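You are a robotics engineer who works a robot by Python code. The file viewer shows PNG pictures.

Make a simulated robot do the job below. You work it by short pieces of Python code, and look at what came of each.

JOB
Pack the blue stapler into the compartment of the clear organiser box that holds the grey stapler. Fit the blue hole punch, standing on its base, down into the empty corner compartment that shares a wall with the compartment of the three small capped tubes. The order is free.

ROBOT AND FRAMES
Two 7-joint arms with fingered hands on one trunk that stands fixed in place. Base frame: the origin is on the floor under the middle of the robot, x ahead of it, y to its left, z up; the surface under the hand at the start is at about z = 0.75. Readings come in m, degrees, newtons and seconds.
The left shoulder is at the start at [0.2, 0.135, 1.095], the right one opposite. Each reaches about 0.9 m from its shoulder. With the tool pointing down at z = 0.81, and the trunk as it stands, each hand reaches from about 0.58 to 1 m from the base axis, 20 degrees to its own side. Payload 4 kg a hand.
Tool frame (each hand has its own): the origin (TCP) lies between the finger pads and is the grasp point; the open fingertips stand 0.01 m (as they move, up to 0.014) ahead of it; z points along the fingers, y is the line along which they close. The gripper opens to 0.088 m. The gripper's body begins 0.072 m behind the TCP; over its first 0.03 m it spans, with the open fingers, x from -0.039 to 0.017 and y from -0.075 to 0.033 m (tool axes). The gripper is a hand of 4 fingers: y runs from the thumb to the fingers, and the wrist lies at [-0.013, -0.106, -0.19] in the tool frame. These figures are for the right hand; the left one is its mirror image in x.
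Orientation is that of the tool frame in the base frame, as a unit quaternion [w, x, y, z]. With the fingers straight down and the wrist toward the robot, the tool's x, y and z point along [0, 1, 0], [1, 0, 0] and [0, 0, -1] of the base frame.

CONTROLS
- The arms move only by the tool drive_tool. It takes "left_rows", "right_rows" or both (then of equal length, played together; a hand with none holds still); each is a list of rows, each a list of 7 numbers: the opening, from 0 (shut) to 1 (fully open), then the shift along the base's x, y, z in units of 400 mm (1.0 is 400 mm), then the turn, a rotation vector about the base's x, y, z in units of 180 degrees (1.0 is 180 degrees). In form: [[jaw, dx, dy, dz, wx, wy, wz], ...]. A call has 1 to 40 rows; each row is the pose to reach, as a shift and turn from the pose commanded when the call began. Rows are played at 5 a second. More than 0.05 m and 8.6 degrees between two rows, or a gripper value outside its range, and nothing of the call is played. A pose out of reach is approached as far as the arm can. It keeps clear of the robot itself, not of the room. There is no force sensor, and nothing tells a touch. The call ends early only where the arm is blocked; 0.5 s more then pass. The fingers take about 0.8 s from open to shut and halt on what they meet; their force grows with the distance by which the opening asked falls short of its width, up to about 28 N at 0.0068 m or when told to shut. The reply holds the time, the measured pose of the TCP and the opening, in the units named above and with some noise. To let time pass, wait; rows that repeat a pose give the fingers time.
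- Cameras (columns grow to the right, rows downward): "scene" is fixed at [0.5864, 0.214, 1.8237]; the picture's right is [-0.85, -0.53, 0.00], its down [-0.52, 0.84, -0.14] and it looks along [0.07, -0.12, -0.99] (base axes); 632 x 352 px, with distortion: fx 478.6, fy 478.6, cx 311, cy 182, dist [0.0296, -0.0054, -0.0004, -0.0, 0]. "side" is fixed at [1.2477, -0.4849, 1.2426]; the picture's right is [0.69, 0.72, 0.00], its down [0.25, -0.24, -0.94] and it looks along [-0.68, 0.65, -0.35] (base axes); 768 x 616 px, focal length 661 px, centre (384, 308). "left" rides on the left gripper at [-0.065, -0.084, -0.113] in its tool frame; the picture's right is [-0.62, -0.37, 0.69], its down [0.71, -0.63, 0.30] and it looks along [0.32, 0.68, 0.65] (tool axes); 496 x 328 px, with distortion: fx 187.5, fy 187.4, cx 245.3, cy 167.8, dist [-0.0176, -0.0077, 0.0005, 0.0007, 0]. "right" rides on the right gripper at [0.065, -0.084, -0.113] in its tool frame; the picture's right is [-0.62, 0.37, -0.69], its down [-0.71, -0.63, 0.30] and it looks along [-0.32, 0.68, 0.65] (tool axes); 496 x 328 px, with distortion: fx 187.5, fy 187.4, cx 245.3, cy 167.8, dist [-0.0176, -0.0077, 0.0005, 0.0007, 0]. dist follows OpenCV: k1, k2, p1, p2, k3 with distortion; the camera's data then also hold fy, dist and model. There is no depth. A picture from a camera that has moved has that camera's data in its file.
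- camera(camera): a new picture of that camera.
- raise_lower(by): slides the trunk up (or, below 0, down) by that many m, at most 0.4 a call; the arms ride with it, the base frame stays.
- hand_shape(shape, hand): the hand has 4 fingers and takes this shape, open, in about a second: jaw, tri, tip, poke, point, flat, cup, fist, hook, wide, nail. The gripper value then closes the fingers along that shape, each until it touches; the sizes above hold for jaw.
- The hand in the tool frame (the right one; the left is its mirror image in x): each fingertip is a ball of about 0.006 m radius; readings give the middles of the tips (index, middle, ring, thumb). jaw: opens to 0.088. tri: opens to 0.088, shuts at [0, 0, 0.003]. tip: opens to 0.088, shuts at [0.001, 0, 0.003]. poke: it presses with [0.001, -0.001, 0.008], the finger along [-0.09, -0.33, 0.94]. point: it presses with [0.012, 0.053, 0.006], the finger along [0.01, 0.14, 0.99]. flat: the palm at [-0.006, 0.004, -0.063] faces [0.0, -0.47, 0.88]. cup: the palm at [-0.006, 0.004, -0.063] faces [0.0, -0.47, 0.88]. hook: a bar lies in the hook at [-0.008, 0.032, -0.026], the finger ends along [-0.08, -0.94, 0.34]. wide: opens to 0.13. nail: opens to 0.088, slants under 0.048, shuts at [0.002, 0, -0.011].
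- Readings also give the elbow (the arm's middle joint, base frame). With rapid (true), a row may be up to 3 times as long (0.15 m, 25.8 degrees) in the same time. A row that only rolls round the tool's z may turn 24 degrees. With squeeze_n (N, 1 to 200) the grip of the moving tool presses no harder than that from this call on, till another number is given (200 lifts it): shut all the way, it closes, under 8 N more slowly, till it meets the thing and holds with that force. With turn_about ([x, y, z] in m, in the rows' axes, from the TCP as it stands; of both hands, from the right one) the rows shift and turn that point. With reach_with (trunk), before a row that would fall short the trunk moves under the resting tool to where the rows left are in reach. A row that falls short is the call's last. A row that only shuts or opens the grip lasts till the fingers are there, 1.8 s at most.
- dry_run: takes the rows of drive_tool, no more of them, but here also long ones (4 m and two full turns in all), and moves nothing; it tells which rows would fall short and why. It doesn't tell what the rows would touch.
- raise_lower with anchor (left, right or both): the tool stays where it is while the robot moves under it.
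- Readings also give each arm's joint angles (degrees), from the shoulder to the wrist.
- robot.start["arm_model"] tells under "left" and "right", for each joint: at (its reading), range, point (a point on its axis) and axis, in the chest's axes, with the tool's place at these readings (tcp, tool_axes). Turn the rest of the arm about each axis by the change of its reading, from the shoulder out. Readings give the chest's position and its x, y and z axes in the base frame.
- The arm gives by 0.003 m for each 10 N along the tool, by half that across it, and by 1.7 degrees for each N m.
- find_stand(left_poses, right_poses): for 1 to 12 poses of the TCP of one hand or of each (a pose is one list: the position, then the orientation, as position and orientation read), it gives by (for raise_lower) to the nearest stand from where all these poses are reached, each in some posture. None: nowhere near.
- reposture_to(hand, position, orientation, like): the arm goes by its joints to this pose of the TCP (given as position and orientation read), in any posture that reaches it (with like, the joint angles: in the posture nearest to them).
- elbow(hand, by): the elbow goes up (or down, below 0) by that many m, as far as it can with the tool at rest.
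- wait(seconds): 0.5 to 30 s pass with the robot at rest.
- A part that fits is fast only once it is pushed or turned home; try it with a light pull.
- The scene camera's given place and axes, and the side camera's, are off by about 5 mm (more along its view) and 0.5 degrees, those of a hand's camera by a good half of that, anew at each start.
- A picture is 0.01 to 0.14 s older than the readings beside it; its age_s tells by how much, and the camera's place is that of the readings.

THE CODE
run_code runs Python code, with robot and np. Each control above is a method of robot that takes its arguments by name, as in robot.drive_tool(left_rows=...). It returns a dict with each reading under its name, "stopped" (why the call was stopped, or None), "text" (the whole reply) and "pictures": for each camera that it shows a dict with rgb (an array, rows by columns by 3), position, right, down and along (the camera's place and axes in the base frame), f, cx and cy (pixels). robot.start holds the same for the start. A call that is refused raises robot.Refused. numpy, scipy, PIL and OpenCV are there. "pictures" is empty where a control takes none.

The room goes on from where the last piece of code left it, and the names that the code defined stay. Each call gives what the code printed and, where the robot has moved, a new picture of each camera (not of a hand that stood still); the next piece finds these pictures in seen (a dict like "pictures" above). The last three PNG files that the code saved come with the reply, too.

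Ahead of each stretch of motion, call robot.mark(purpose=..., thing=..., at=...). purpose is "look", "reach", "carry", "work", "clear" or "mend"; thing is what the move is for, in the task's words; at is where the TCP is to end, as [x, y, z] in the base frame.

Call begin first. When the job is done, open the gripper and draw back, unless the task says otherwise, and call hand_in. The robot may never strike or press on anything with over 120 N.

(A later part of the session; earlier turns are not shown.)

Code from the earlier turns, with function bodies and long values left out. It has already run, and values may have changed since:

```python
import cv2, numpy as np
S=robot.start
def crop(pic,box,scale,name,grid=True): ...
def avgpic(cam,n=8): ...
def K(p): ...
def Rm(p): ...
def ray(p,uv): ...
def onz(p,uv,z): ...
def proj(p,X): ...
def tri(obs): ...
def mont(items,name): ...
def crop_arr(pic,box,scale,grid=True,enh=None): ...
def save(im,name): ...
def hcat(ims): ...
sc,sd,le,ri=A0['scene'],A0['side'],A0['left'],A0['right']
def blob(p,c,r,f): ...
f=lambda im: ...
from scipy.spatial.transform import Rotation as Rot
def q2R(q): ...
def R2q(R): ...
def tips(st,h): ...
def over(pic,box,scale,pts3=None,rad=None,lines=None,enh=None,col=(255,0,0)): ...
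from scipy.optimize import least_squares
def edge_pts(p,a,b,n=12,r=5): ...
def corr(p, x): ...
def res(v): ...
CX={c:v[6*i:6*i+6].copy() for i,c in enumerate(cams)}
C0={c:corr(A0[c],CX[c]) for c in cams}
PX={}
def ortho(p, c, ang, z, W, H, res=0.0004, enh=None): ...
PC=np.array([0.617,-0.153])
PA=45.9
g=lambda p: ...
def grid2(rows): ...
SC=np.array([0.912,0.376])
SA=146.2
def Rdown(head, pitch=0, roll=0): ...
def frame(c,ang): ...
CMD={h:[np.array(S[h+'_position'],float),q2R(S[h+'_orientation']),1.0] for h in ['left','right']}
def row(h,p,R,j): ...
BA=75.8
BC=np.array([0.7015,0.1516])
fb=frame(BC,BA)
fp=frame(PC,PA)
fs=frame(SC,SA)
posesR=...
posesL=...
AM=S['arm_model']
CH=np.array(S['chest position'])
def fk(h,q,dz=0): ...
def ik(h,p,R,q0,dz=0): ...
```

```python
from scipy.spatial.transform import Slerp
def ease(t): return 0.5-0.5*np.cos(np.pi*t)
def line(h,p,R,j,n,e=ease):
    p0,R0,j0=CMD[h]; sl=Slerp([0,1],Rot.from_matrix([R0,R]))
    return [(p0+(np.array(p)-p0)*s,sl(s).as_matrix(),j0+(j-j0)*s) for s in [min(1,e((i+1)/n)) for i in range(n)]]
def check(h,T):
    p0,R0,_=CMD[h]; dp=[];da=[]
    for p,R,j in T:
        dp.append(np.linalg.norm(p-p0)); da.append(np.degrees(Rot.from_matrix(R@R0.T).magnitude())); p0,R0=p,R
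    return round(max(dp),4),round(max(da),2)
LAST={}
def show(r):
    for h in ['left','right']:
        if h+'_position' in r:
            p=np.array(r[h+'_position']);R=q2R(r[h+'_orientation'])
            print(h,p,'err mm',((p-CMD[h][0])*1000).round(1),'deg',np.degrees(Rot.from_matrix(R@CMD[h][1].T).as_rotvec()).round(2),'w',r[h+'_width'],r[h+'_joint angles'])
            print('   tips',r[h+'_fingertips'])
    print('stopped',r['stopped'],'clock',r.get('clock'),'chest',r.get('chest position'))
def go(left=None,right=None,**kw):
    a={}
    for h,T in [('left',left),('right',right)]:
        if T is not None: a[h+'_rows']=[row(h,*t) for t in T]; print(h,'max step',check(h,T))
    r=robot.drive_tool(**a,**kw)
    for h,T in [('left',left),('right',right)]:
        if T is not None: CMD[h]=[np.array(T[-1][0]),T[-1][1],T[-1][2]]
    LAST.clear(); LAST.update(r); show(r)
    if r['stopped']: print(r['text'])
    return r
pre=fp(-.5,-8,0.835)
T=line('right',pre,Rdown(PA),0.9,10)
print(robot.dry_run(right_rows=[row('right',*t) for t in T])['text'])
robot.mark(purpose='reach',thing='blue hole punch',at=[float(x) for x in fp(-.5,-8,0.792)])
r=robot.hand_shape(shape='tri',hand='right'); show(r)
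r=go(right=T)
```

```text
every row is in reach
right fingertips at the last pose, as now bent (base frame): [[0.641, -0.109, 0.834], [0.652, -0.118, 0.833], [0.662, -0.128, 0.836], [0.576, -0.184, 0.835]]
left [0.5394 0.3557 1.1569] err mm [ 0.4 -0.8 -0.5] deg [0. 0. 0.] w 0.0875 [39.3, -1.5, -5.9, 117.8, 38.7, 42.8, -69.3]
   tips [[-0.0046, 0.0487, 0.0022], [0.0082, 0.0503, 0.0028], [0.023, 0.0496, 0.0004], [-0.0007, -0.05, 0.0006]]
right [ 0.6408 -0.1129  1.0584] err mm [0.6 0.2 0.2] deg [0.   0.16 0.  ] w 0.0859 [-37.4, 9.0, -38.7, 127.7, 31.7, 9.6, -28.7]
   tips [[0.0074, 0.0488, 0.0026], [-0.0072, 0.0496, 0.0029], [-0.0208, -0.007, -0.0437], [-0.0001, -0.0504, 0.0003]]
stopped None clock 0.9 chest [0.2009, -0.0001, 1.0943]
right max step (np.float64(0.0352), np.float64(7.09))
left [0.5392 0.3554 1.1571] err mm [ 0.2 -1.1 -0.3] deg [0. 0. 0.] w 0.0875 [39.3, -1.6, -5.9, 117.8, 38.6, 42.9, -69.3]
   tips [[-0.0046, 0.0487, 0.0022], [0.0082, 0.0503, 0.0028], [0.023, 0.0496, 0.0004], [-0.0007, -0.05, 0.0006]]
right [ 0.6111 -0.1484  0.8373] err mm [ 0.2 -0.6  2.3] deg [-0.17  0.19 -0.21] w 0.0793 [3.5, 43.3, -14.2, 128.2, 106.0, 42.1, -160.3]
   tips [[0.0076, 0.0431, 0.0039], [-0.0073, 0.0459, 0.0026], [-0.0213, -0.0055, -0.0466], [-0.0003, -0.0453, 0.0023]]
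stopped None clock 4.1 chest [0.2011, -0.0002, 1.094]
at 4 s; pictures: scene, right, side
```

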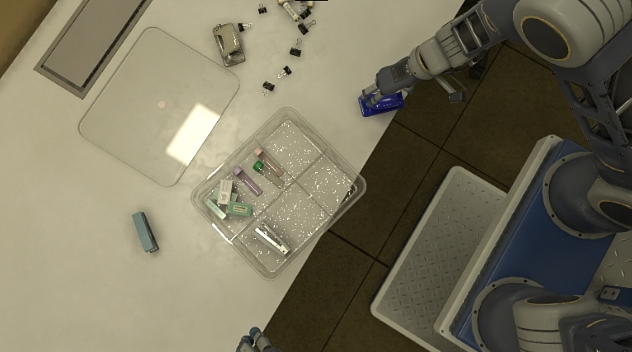

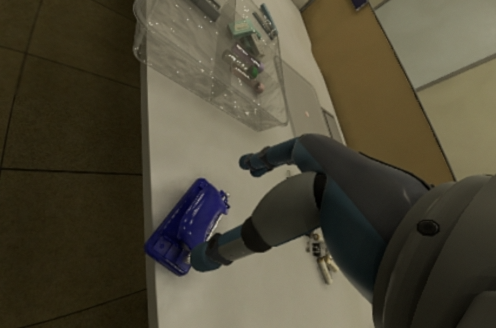

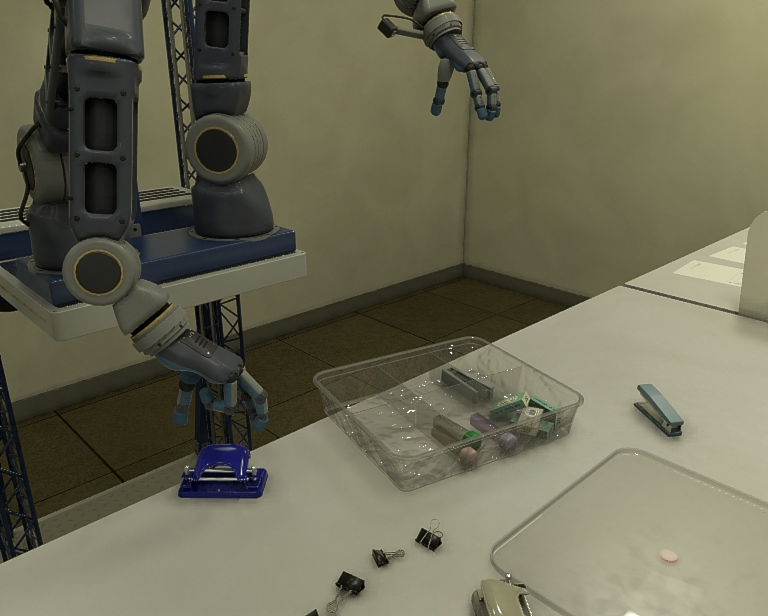

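```python
def pic(c,n=6): return corr(avgpic(c,n),CX[c])
A1={c:pic(c) for c in ['right','side','scene']}
print(A1['right']['position'])
def rect(f,u0,u1,v0,v1,z): return [f(u0,v0,z),f(u1,v0,z),f(u1,v1,z),f(u0,v1,z),f(u0,v0,z)]
wire=[rect(fp,-50.5,49.5,-24,27,0.752),rect(fp,-50.5,49.5,-24,27,0.759)]
pins=[PX['pinA'],PX['pinB']]
trr=tips(LAST,'right')
save(hcat([crop_arr(g(A1['right']),(135,165,245,285),7),over(g(A1['right']),(135,165,245,285),7,pins,lines=wire)]),'a.png')
save(over(g(A1['side']),(150,350,290,510),7,trr,0.006),'b.png')
```

```text
[ 0.5079 -0.165   0.951 ]
at 4 s; pictures: a.png, b.png
```

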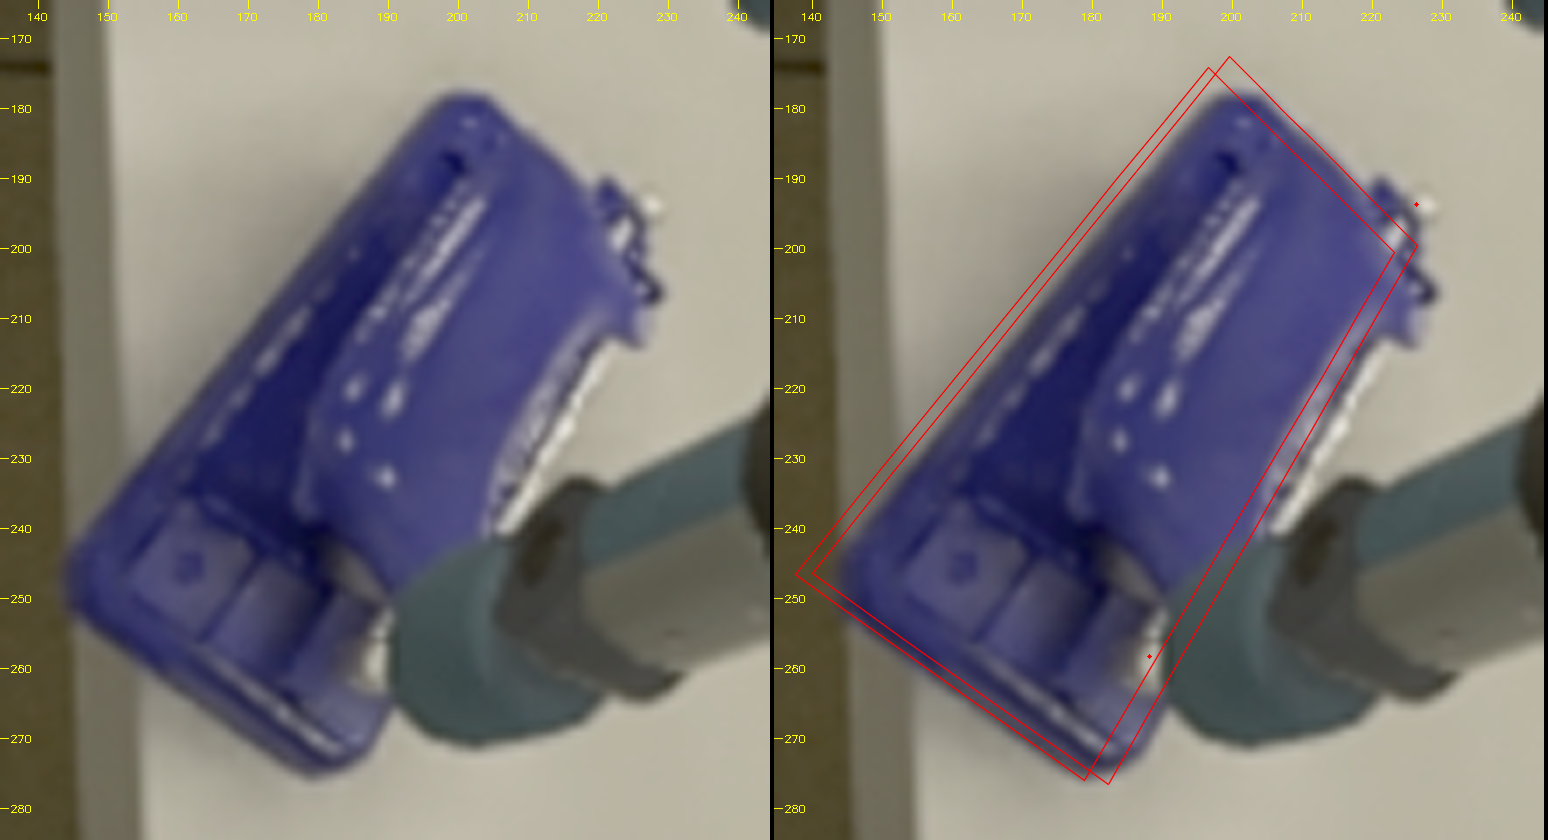

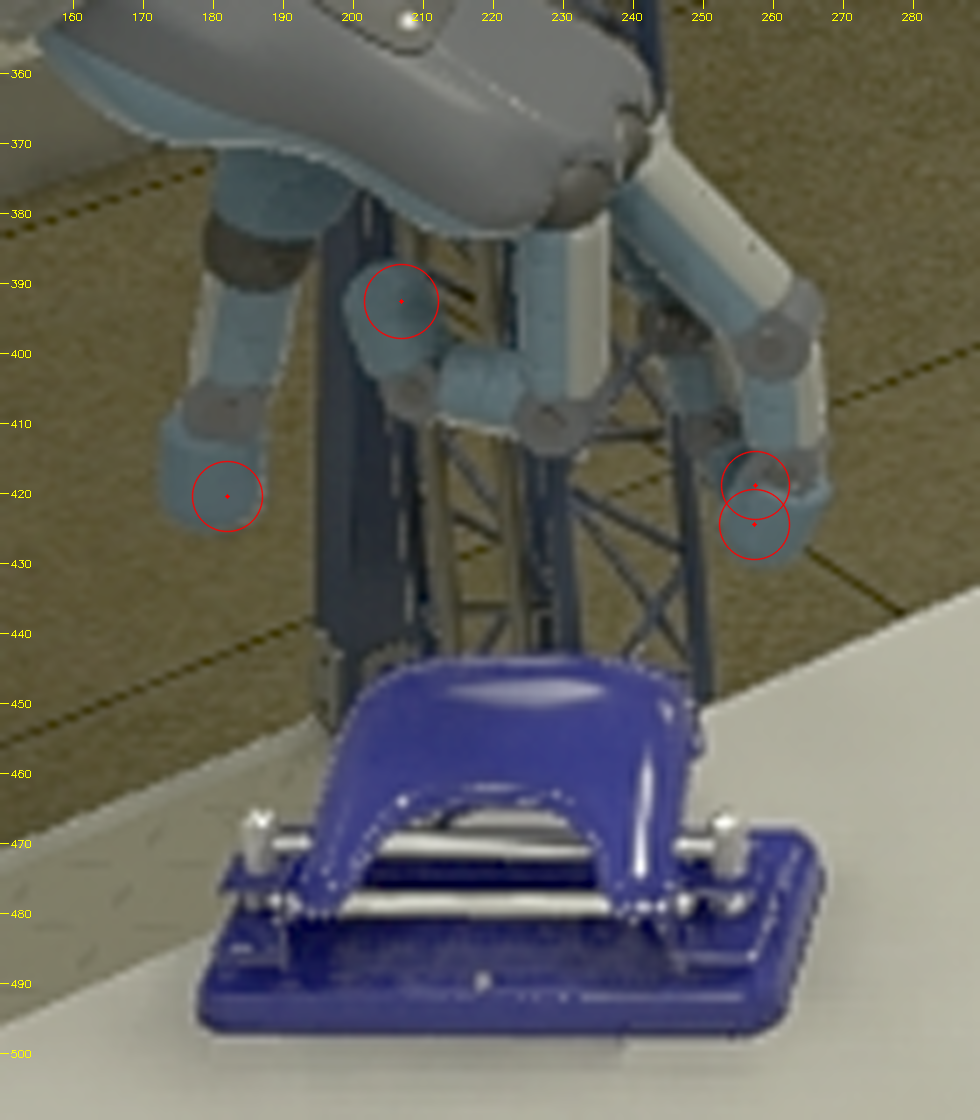

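```python
def loc(c,ang):
    a=np.radians(ang); eu=np.array([np.cos(a),np.sin(a),0]); ev=np.array([np.sin(a),-np.cos(a),0])
    return lambda X: np.array([(X-np.r_[c,0])@eu*1000,(X-np.r_[c,0])@ev*1000,X[2]*1000])
lp=loc(PC,PA)
def onplane(p,uv,X0,n):
    r=ray(p,uv);o=p['position'];return o+r*((X0-o)@n)/(r@n)
eu=fp(1000,0,0)-fp(0,0,0)
R1=A1['right']
for uv in [(177,238),(178.5,239.5),(182,239),(186,242),(190,248),(178,228),(185,235),(193,245)]:
    print(uv,lp(onplane(R1,uv,fp(-30.5,0,0),eu)).round(1))
for uv in [(207,184),(212,186.5),(217,192),(221,201),(225,208)]:
    print('far',uv,lp(onplane(R1,uv,fp(27,0,0),eu)).round(1))
for uv in [(250,456),(249,450),(248,460),(246.5,470),(246,478),(245,451),(242,460),(241,473)]:
    print('side',uv,lp(onplane(C0['side'],uv,fp(29.5,0,0),eu)).round(1),lp(onplane(C0['side'],uv,fp(26,0,0),eu)).round(1))
print(lp(tri([(R1,np.array([227.5,193.7])),(C0['side'],np.array([253.3,467.5])),(C0['right'],np.array([146,229.8]))])[0]))
# vertical-plane rectification of the near side of the lever
def vrect(p,f,u,v0,v1,z0,z1,res=0.1):
    vs=np.arange(v0,v1,res); zs=np.arange(z1,z0,-res)
    V,Z=np.meshgrid(vs,zs); o=f(u,0,0); ev=f(u,1,0)-o
    X=o+V[...,None]*ev+Z[...,None]*np.array([0,0,.001])
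    uv=proj(p,X.reshape(-1,3)).reshape(*V.shape,2).astype(np.float32)
    im=cv2.remap(p['rgb'],uv[...,0].copy(),uv[...,1].copy(),cv2.INTER_CUBIC).copy()
    for v in range(int(np.ceil(v0/10))*10,int(v1),10):
        cv2.putText(im,str(v),(int((v-v0)/res)-8,12),cv2.FONT_HERSHEY_SIMPLEX,0.4,(255,255,0),1)
        for z in range(int(np.ceil(z0/5))*5,int(z1),5): cv2.circle(im,(int((v-v0)/res),int((z1-z)/res)),1,(255,0,0),-1)
    for z in range(int(np.ceil(z0/10))*10,int(z1),10): cv2.putText(im,str(z),(2,int((z1-z)/res)+4),cv2.FONT_HERSHEY_SIMPLEX,0.4,(255,255,0),1)
    return im
g2=lambda p:dict(p,rgb=np.clip(p['rgb'].astype(float)[...,[2,2,2]]*2.2,0,255).astype(np.uint8))
save(hcat([vrect(g2(R1),fp,-30.5,-35,35,750,810),vrect(g(R1),fp,-30.5,-35,35,750,810)]),'a.png')
save(hcat([crop_arr(g(sd),(465,565,545,616),10),crop_arr(g(ri),(190,110,232,145),14)]),'b.png')
```

```text
(177, 238) [-30.5  -5.4 774.1]
(178.5, 239.5) [-30.5  -3.  773.4]
(182, 239) [-30.5  -3.2 780.6]
(186, 242) [-30.5   1.5 781. ]
(190, 248) [-30.5  11.  774.8]
(178, 228) [-30.5 -17.5 795.7]
(185, 235) [-30.5  -7.9 793.4]
(193, 245) [-30.5   6.6 786.5]
far (207, 184) [ 27.  -16.4 786.1]
far (212, 186.5) [ 27.  -11.2 789.4]
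far (217, 192) [ 27.   -2.6 788.7]
far (221, 201) [ 27.   10.4 781.7]
far (225, 208) [ 27.   21.7 777.2]
side (250, 456) [ 29.5 -15.3 780.6] [ 26.  -29.5 771.3]
side (249, 450) [ 29.5 -12.9 790.8] [ 26.  -27.  781.7]
side (248, 460) [ 29.5  -3.8 782.6] [ 26.  -17.7 773.2]
side (246.5, 470) [ 29.5   7.5 776.1] [ 26.   -6.2 766.6]
side (246, 478) [ 29.5  13.2 768.7] [ 26.   -0.4 759.1]
side (245, 451) [ 29.5   6.7 802.1] [ 26.   -7.  793.2]
side (242, 460) [ 29.5  24.  801.2] [ 26.   10.7 792.2]
side (241, 473) [ 29.5  33.7 790. ] [ 26.   20.5 780.8]
[ 39.2294  11.7542 782.8764]
at 4 s; pictures: a.png, b.png
```

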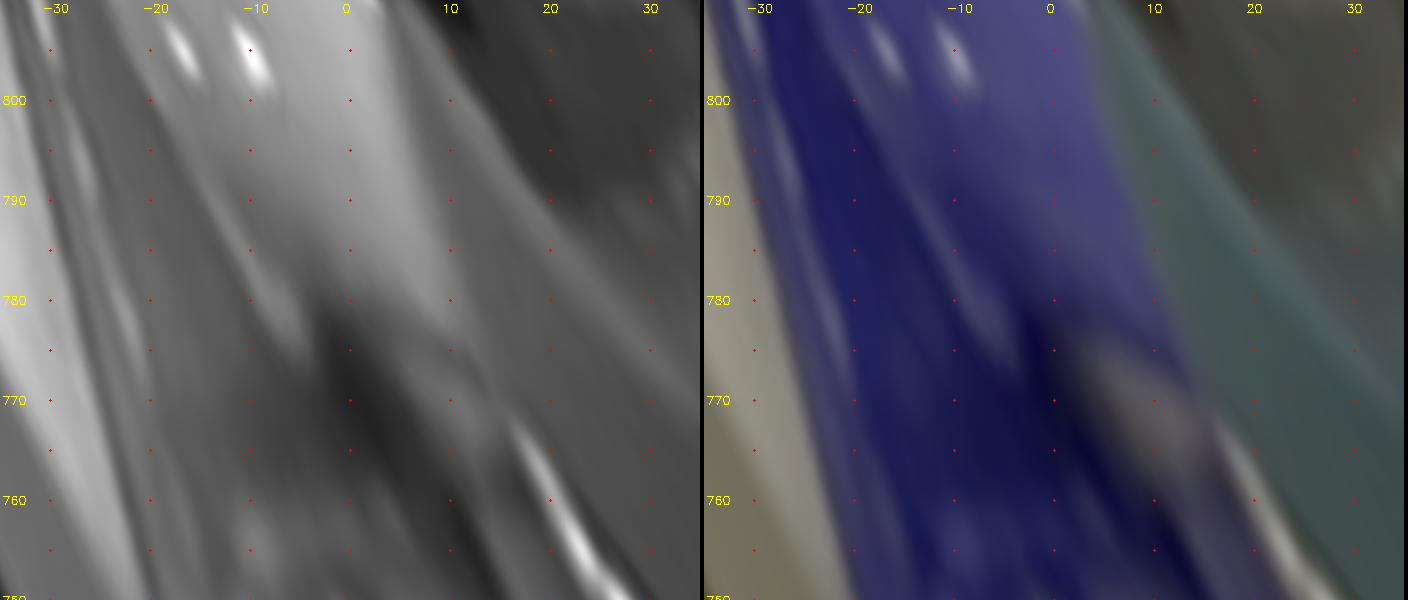

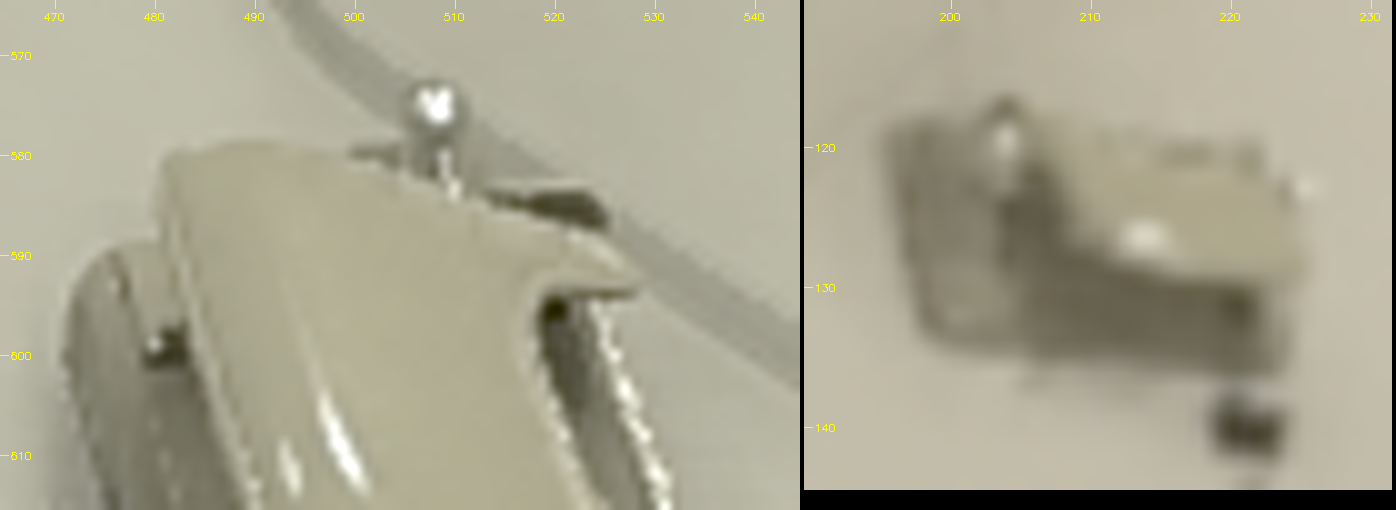

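```python
def campose(h,n=5):
    L=[robot.camera(camera=h)['pictures'][h] for i in range(n)]
    return np.mean([l['position'] for l in L],0),Rm(L[-1])
# camera mount in the tool frame (nominal), from the start readings
MNT={}
for h in ['left','right']:
    Rt=q2R(S[h+'_orientation']); p=S['pictures'][h]
    MNT[h]=(Rt.T@(p['position']-np.array(S[h+'_position'])),Rt.T@Rm(p).T)
def tcp_now(h):
    c,Rc=campose(h); Rt=Rc.T@MNT[h][1].T
    return c-Rt@MNT[h][0],Rt
print(MNT['right'][0],tcp_now('right')[0],CMD['right'][0])
gp=fp(-.5,-7.5,0.7865)
r=go(right=line('right',gp,Rdown(PA),0.86,6))
A2={c:pic(c) for c in ['right','side']}
print(tcp_now('right')[0])
trr=tips(LAST,'right'); print([lp(t).round(1) for t in trr])
save(hcat([crop_arr(g(A2['side']),(160,400,290,510),7),crop_arr(g(A2['right']),(130,130,300,310),5)]),'a.png')
```

```text
[ 0.0652 -0.0842 -0.1133] [ 0.6117 -0.1486  0.8368] [ 0.6109 -0.1478  0.835 ]
right max step (np.float64(0.0121), np.float64(0.0))
left [0.5392 0.3554 1.1571] err mm [ 0.2 -1.1 -0.3] deg [0. 0. 0.] w 0.0875 [39.3, -1.6, -5.9, 117.8, 38.6, 42.9, -69.3]
   tips [[-0.0046, 0.0487, 0.0022], [0.0082, 0.0503, 0.0028], [0.023, 0.0496, 0.0004], [-0.0007, -0.05, 0.0006]]
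right [ 0.6117 -0.1477  0.7879] err mm [0.4 0.4 1.4] deg [-0.17  0.19 -0.21] w 0.0765 [3.6, 51.6, -13.9, 125.9, 113.0, 45.0, -167.8]
   tips [[0.0077, 0.0435, 0.0036], [-0.0067, 0.0445, 0.0032], [-0.0213, -0.0055, -0.0466], [-0.0002, -0.0438, 0.0032]]
stopped None clock 5.8 chest [0.2011, -0.0002, 1.094]
[ 0.6126 -0.1481  0.7882]
[array([ 43.6, -15. , 784.1]), array([ 44.6,  -0.6, 784.5]), array([ -5.3,  13.8, 834.5]), array([-43.7,  -7.5, 784.9])]
at 6 s; pictures: scene, right, side, a.png
```

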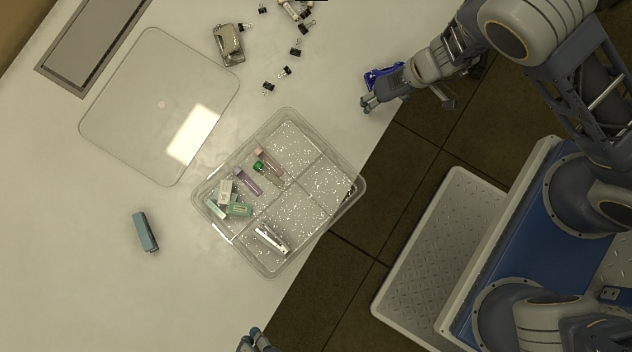

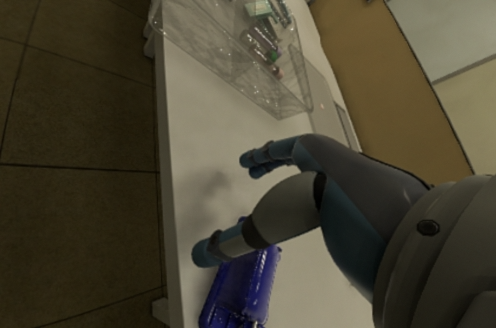

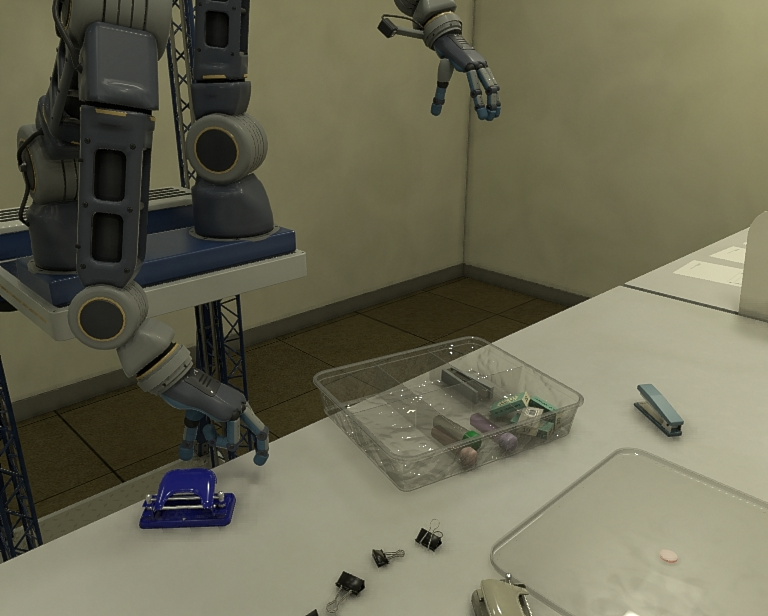

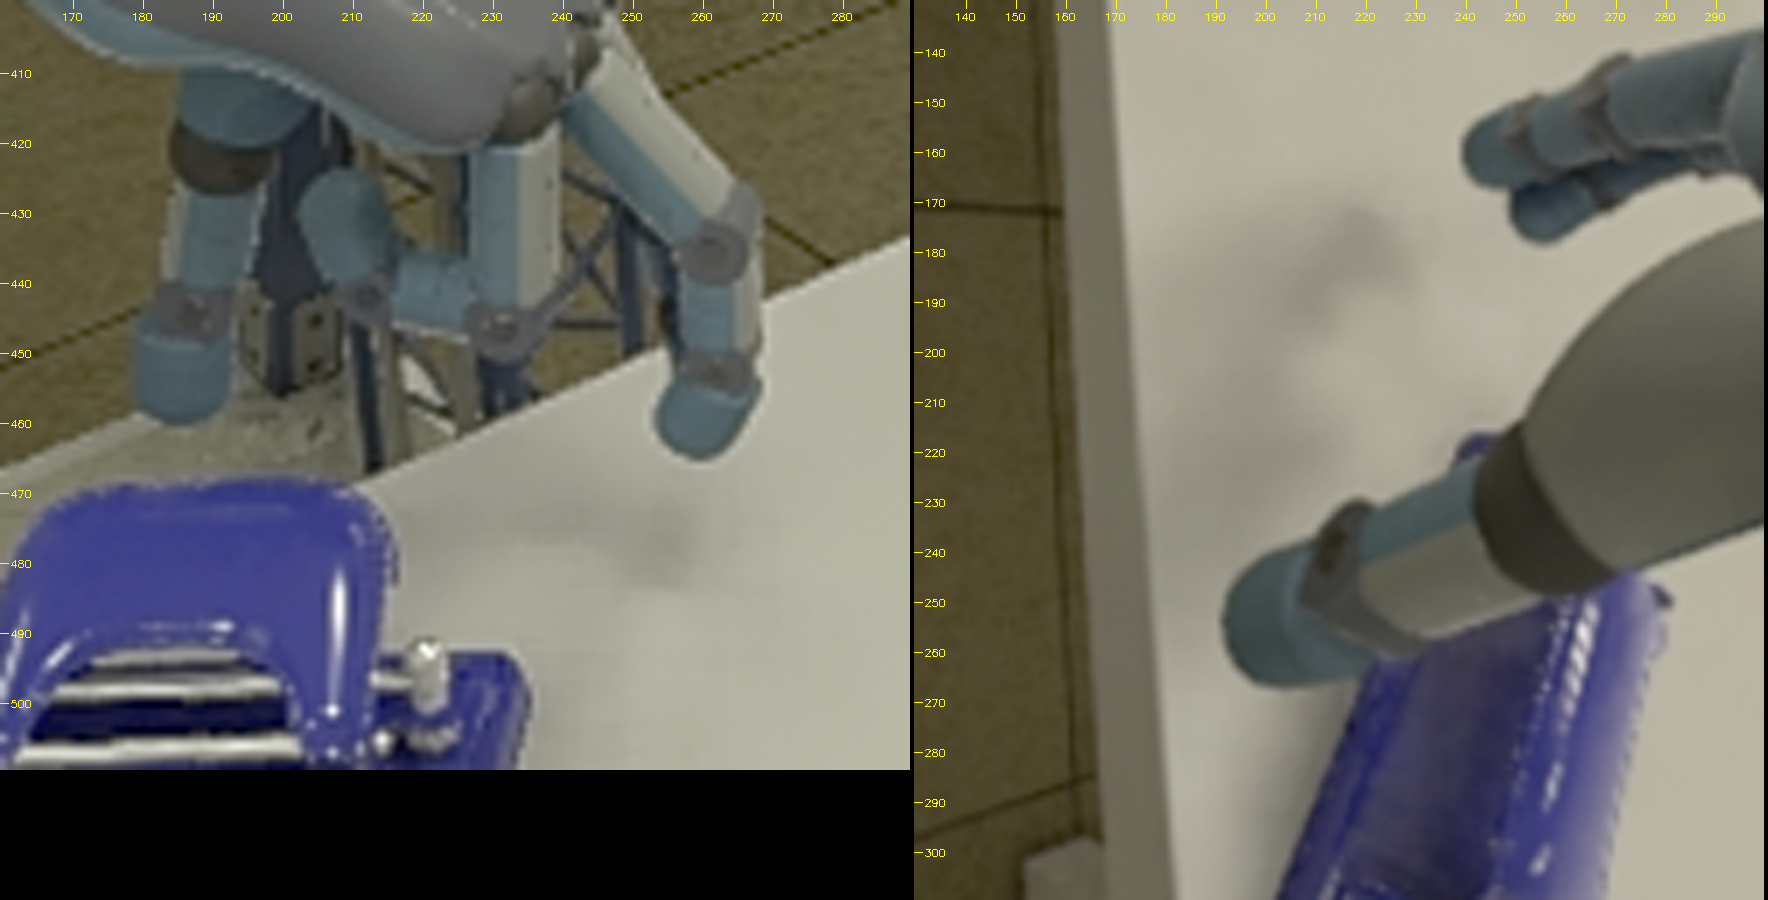

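```python
A2['scene']=pic('scene')
save(hcat([crop_arr(g(A2['side']),(130,455,250,540),8),crop_arr(g(A2['scene']),(350,50,430,120),9)]),'a.png')
save(crop_arr(g(A2['right']),(185,205,300,328),8),'b.png')
save(grid2([[ortho(g(A2[c]),PC,PA,z,0.2,0.24,0.0004) for c in ['scene','right','side']] for z in [0.758,0.782]]),'c.png')
print(LAST['text'])
```

```text
clock: 5.8
left_position: [0.5392, 0.3554, 1.1571]
left_orientation: [0.0, 0.707, 0.707, -0.001]
left_width: 0.0875
left_shape: jaw
left_fingertips: [[-0.0046, 0.0487, 0.0022], [0.0082, 0.0503, 0.0028], [0.023, 0.0496, 0.0004], [-0.0007, -0.05, 0.0006]]
left_joint angles: [39.3, -1.6, -5.9, 117.8, 38.6, 42.9, -69.3]
left_elbow: [0.2182, 0.1576, 1.4565]
right_position: [0.6117, -0.1477, 0.7879]
right_orientation: [-0.001, 0.377, 0.926, -0.002]
right_width: 0.0765
right_shape: tri
right_fingertips: [[0.0077, 0.0435, 0.0036], [-0.0067, 0.0445, 0.0032], [-0.0213, -0.0055, -0.0466], [-0.0002, -0.0438, 0.0032]]
right_joint angles: [3.6, 51.6, -13.9, 125.9, 113.0, 45.0, -167.8]
right_elbow: [0.5031, -0.1665, 1.285]
right joints allow a turn about the tool's z of: [50.0, -190.0]
trunk travel left (down, up): [-0.55, 0.22]
chest position: [0.2011, -0.0002, 1.094]
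chest axes: [[1.0, 0.0, -0.0014], [0.0, 1.0, -0.0001], [0.0014, 0.0001, 1.0]]
at 6 s; pictures: a.png, b.png, c.png
```

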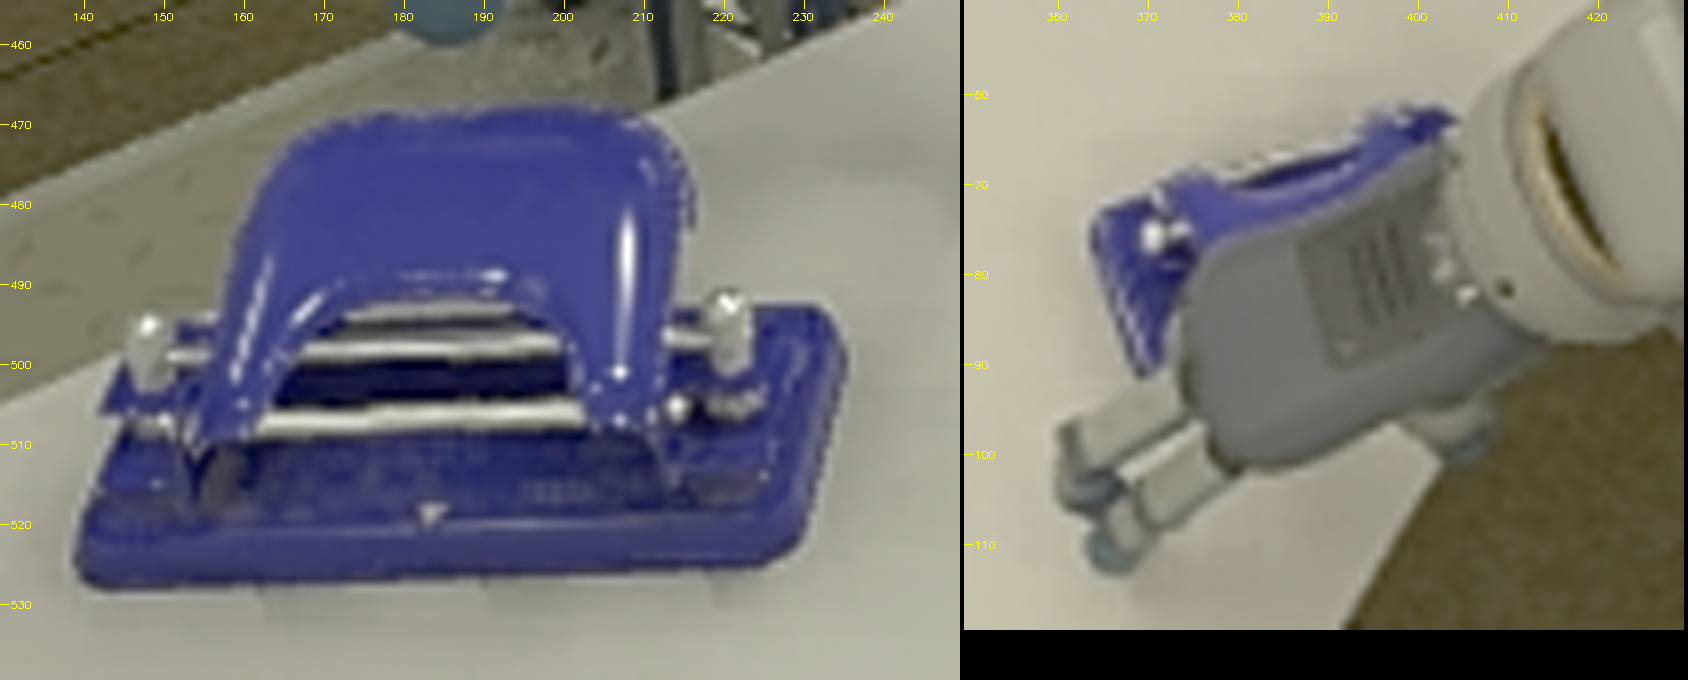

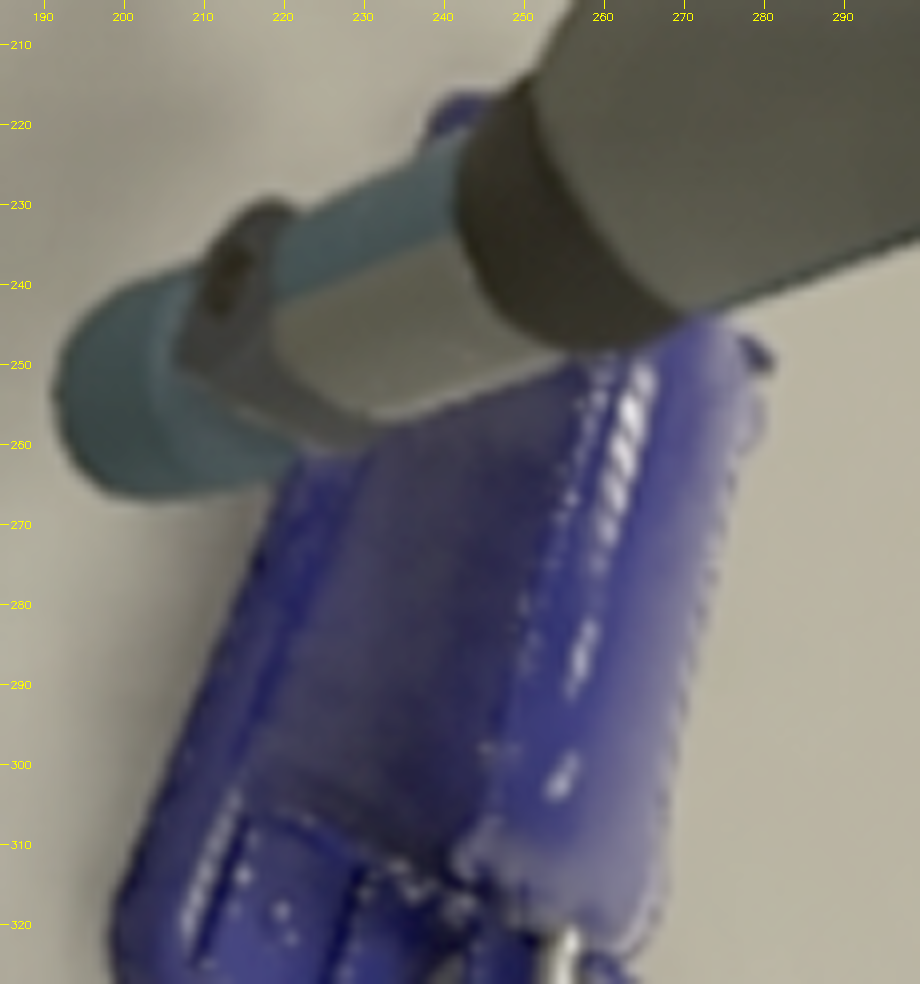

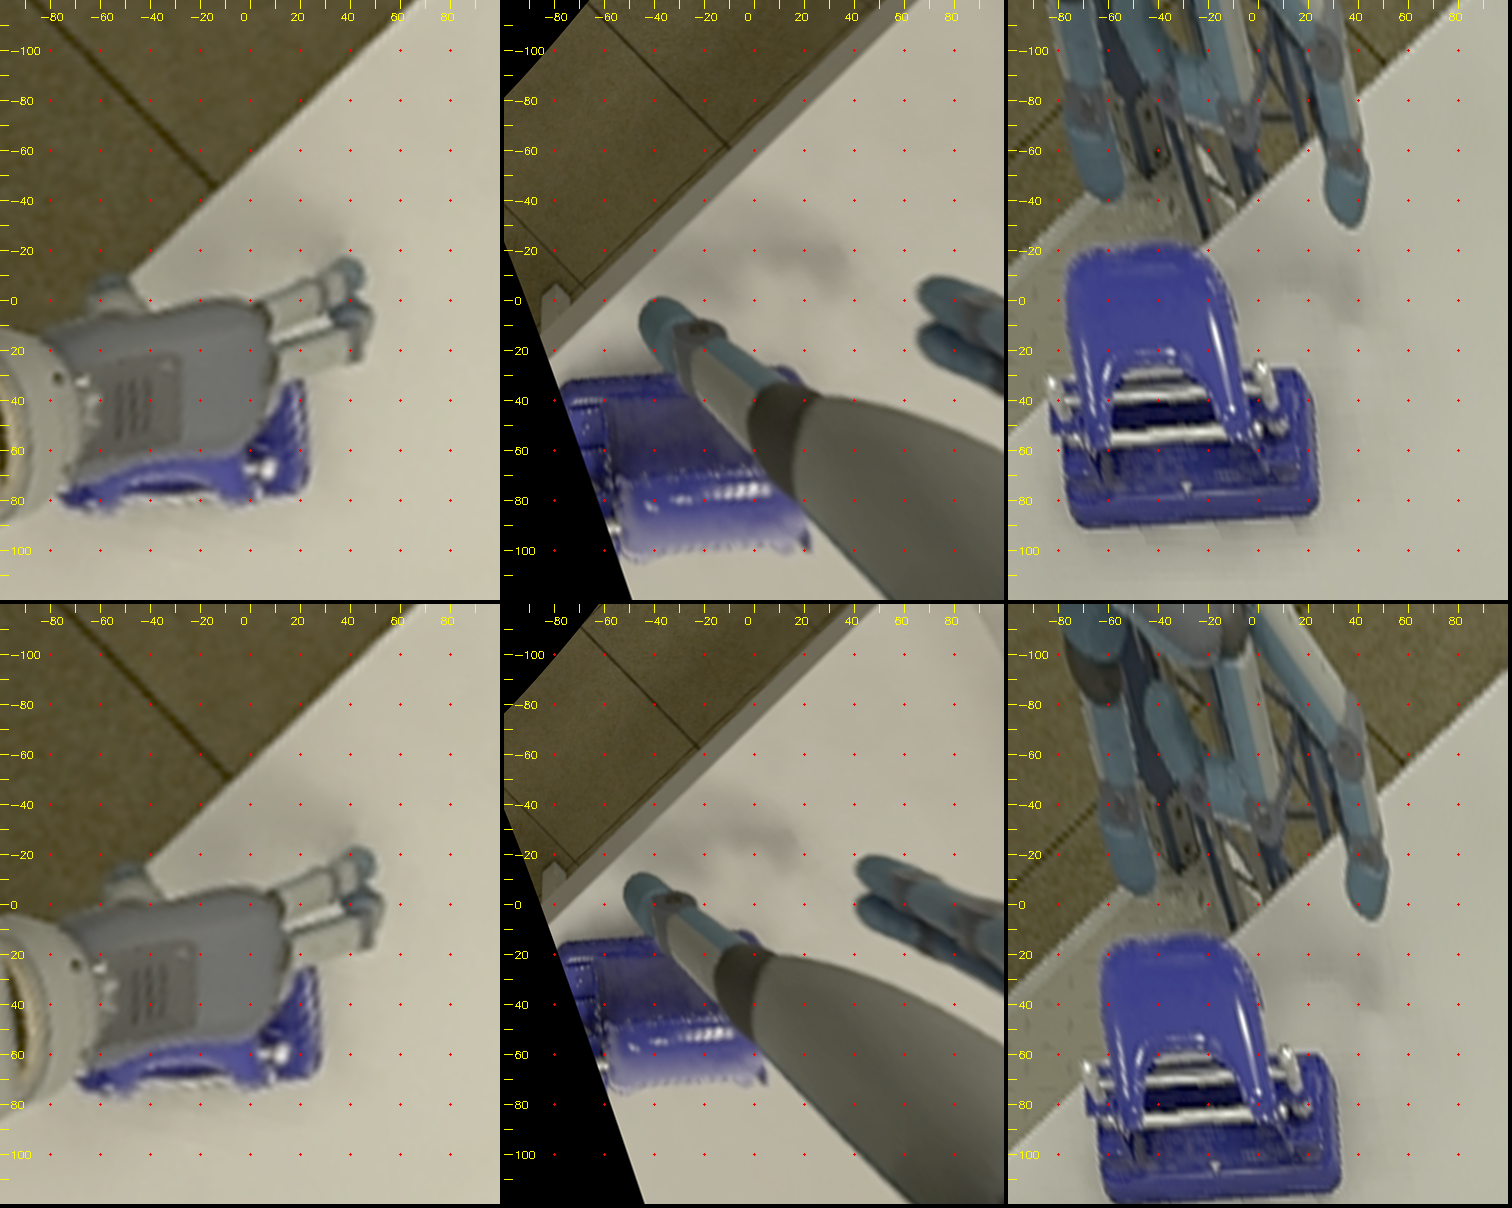

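```python
sd2=A2['side']
a=onz(sd2,(220.7,493.2),0.7823); b=onz(sd2,(148,496.2),0.7823); a2=onz(A2['scene'],(370.5,75.7),0.7823)
print(a,a2,b,np.linalg.norm(a-b),np.degrees(np.arctan2(*(a-b)[[1,0]])))
print('front edge',[np.degrees(np.arctan2(*(onz(s,p1,0.752)-onz(s,p0,0.752))[[1,0]])) for s,p0,p1 in [(sd2,(145,528),(222,525)),(C0['side'],(183,497),(256,497.5))]])
print('rear edge',np.degrees(np.arctan2(*(onz(A2['right'],(219.5,265),0.753)-onz(A2['right'],(200,313),0.753))[[1,0]])))
PA2=49.0
m=(a+b)/2+(a2-a)/2
f_=frame(m[:2],PA2); PC2=f_(0,-11.3,0)[:2]   # same convention as before: pins at v=+11.3
fp2=frame(PC2,PA2); lp2=loc(PC2,PA2); print(PC2,lp(np.r_[PC2,0]),lp(PX['pinA']),lp(PX['pinB']))
def pwire(f): return [rect(f,-50,50,-24,27,0.752),rect(f,-50,50,-24,27,0.759),[f(-40,11.3,.76),f(-40,11.3,.785)],[f(40,11.3,.76),f(40,11.3,.785)]]
save(hcat([over(g(A2['side']),(130,455,250,540),6,lines=pwire(fp2)),over(g(A2['scene']),(350,50,430,120),7,lines=pwire(fp2)),over(g(A2['right']),(185,205,300,328),5,lines=pwire(fp2))]),'a.png')
gp=fp2(0,-8,0.7865)
PP=[(gp,Rdown(PA2)),(gp+[0,0,.08],Rdown(PA2)),((gp+fb(-83,58,0.88))/2+[0,0,0.04],Rdown(20)),(fb(-83,58,0.87),Rdown(BA-90)),(fb(-83,58,0.789),Rdown(BA-90))]
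print(robot.dry_run(right_rows=[row('right',p,R,1) for p,R in PP])['text'])
q=np.array(LAST['right_joint angles'])
for p,R in PP:
    q,e=ik('right',p,R,q); print(q.round(0),round(e,2))
```

```text
[ 0.6693 -0.1871  0.7823] [ 0.6687 -0.1856  0.7823] [ 0.6181 -0.2486  0.7823] 0.0799937496437852 50.24609199511468
front edge [np.float64(49.780071884504125), np.float64(45.7365502081164)]
rear edge 49.67196693058937
[ 0.6349 -0.2097] [-28.2709  52.2766   0.    ] [ 39.1047  11.2686 782.1951] [-40.6387  11.2064 782.3874]
every row is in reach
right fingertips at the last pose, as now bent (base frame): [[0.782, 0.054, 0.787], [0.778, 0.039, 0.787], [0.726, 0.038, 0.837], [0.695, 0.068, 0.787]]
[   8.   54.  -18.  117.   99.   48. -161.] 0.0
[   6.   43.  -21.  121.   89.   48. -149.] 0.0
[ -20.   41.  -22.  123.  131.   29. -140.] 0.0
[ -49.   52.  -33.  104.  157.   -3. -110.] 0.0
[ -50.   64.  -34.  101.  161.    4. -107.] 0.0
at 6 s; pictures: scene, side, a.png
```

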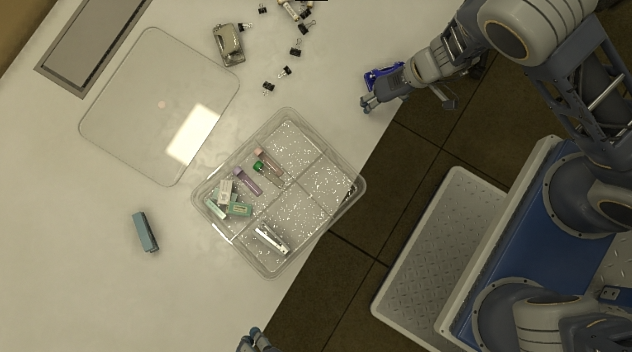

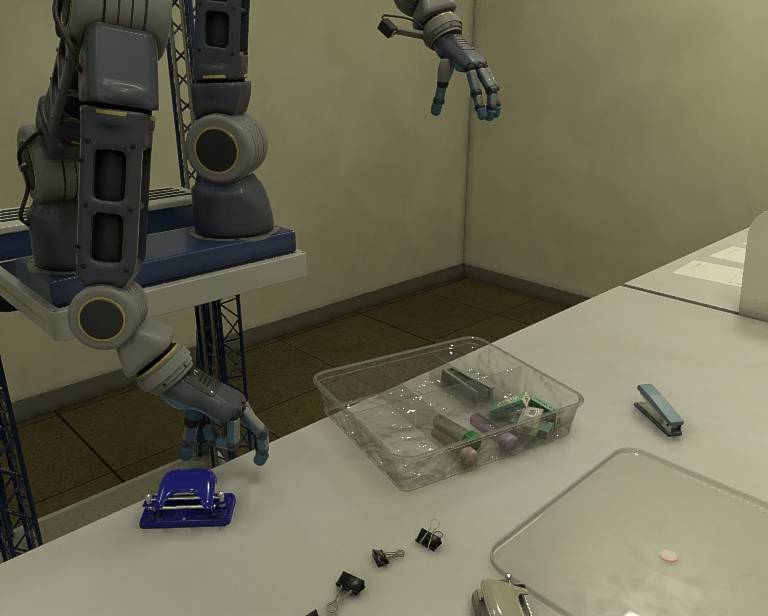

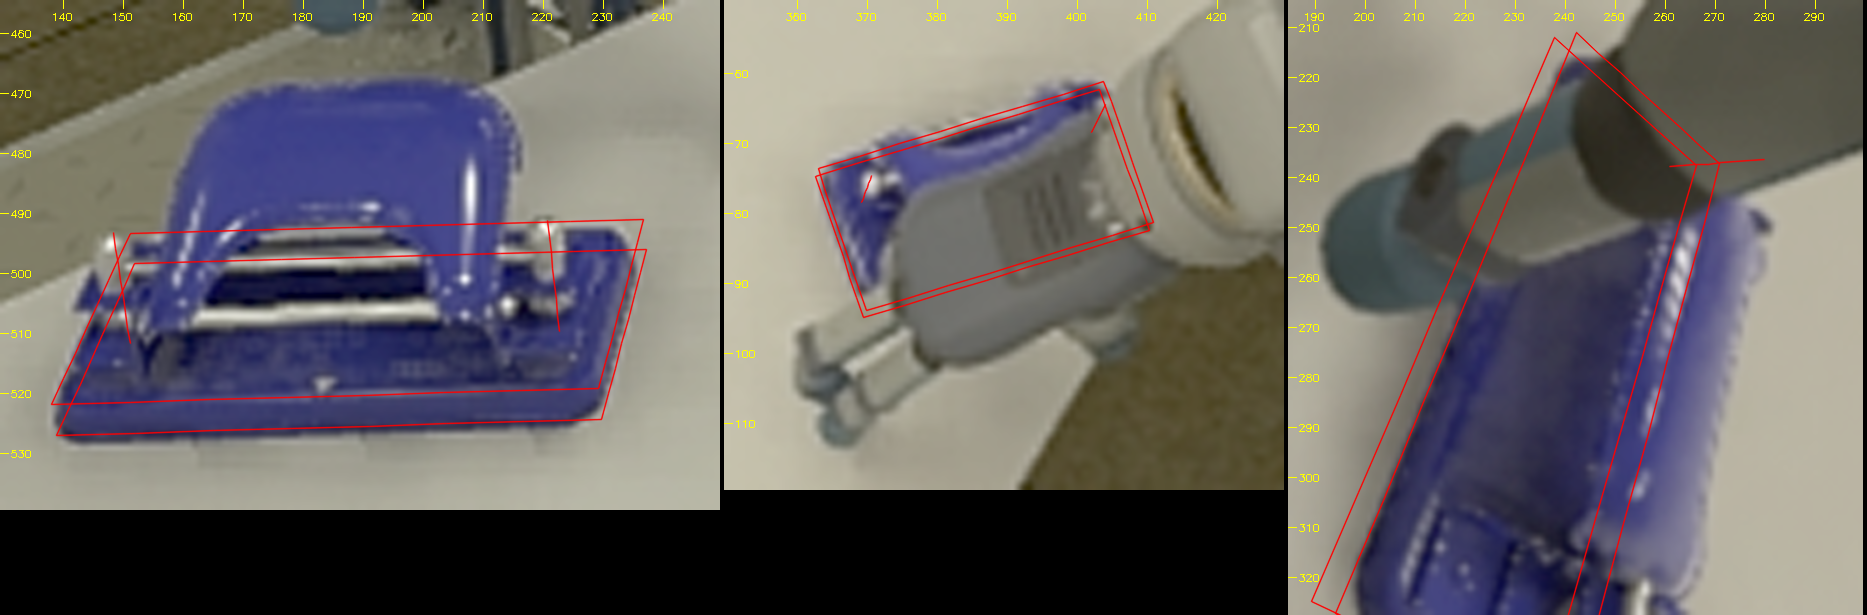

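```python
PA2=49.8; PC2=frame(m[:2],PA2)(0,-11.3,0)[:2]; fp2=frame(PC2,PA2); lp2=loc(PC2,PA2)
def bez(P,s):
    P=[np.array(p,float) for p in P]
    while len(P)>1: P=[a+(b-a)*s for a,b in zip(P[:-1],P[1:])]
    return P[0]
def curve(h,ctrl,R,j,n,rs=lambda s:s,e=ease):
    p0,R0,j0=CMD[h]; sl=Slerp([0,1],Rot.from_matrix([R0,R]))
    out=[]
    for i in range(n):
        s=min(1,e((i+1)/n)); out.append((bez([p0]+list(ctrl),s),sl(float(np.clip(rs(s),0,1))).as_matrix(),j(s) if callable(j) else j))
    return out
gp=fp2(-0.5,-7.5,0.7865)
T=curve('right',[fp2(1,-52,0.7865),fp2(-.5,-35,0.7865),gp],Rdown(PA2),1.0,8,rs=lambda s:1.6*s)
print([lp2(t[0]).round(0).tolist() for t in T])
print(robot.dry_run(right_rows=[row('right',*t) for t in T])['text'])
robot.mark(purpose='mend',thing='blue hole punch',at=[float(x) for x in gp])
r=go(right=T)
A3={c:pic(c) for c in ['right','side','scene']}
trr=tips(LAST,'right'); print([lp2(t).round(1) for t in trr])
save(hcat([over(g(A3['side']),(120,430,260,540),7,trr,0.006,lines=pwire(fp2)),over(g(A3['right']),(140,140,290,320),5,lines=pwire(fp2))]),'a.png')
```

```text
[[29.0, -57.0, 786.0], [20.0, -55.0, 786.0], [11.0, -49.0, 786.0], [4.0, -41.0, 786.0], [1.0, -30.0, 786.0], [-0.0, -19.0, 786.0], [-0.0, -11.0, 786.0], [-1.0, -8.0, 786.0]]
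every row is in reach
right fingertips at the last pose, as now bent (base frame): [[0.651, -0.167, 0.785], [0.662, -0.176, 0.785], [0.641, -0.224, 0.835], [0.6, -0.239, 0.785]]
right max step (np.float64(0.0114), np.float64(1.19))
left [0.5392 0.3553 1.1571] err mm [ 0.2 -1.2 -0.3] deg [0. 0. 0.] w 0.0875 [39.3, -1.6, -5.9, 117.8, 38.6, 42.9, -69.3]
   tips [[-0.0046, 0.0487, 0.0022], [0.0082, 0.0503, 0.0028], [0.023, 0.0496, 0.0004], [-0.0007, -0.05, 0.0006]]
right [ 0.6289 -0.2057  0.788 ] err mm [ 0.2 -0.4  1.5] deg [ 0.08  0.22 -0.04] w 0.0862 [9.3, 53.9, -16.9, 117.2, 97.5, 47.9, -160.5]
   tips [[0.008, 0.048, 0.0013], [-0.0067, 0.0504, 0.0039], [-0.0213, -0.0055, -0.0466], [-0.0002, -0.0496, 0.0019]]
stopped None clock 7.6 chest [0.2011, -0.0003, 1.094]
[array([ 47.4, -15.1, 786.7]), array([ 49.7,  -0.4, 784. ]), array([ -6.1,  14.3, 834.5]), array([-50.3,  -7. , 786.2])]
at 8 s; pictures: scene, right, side, a.png
```

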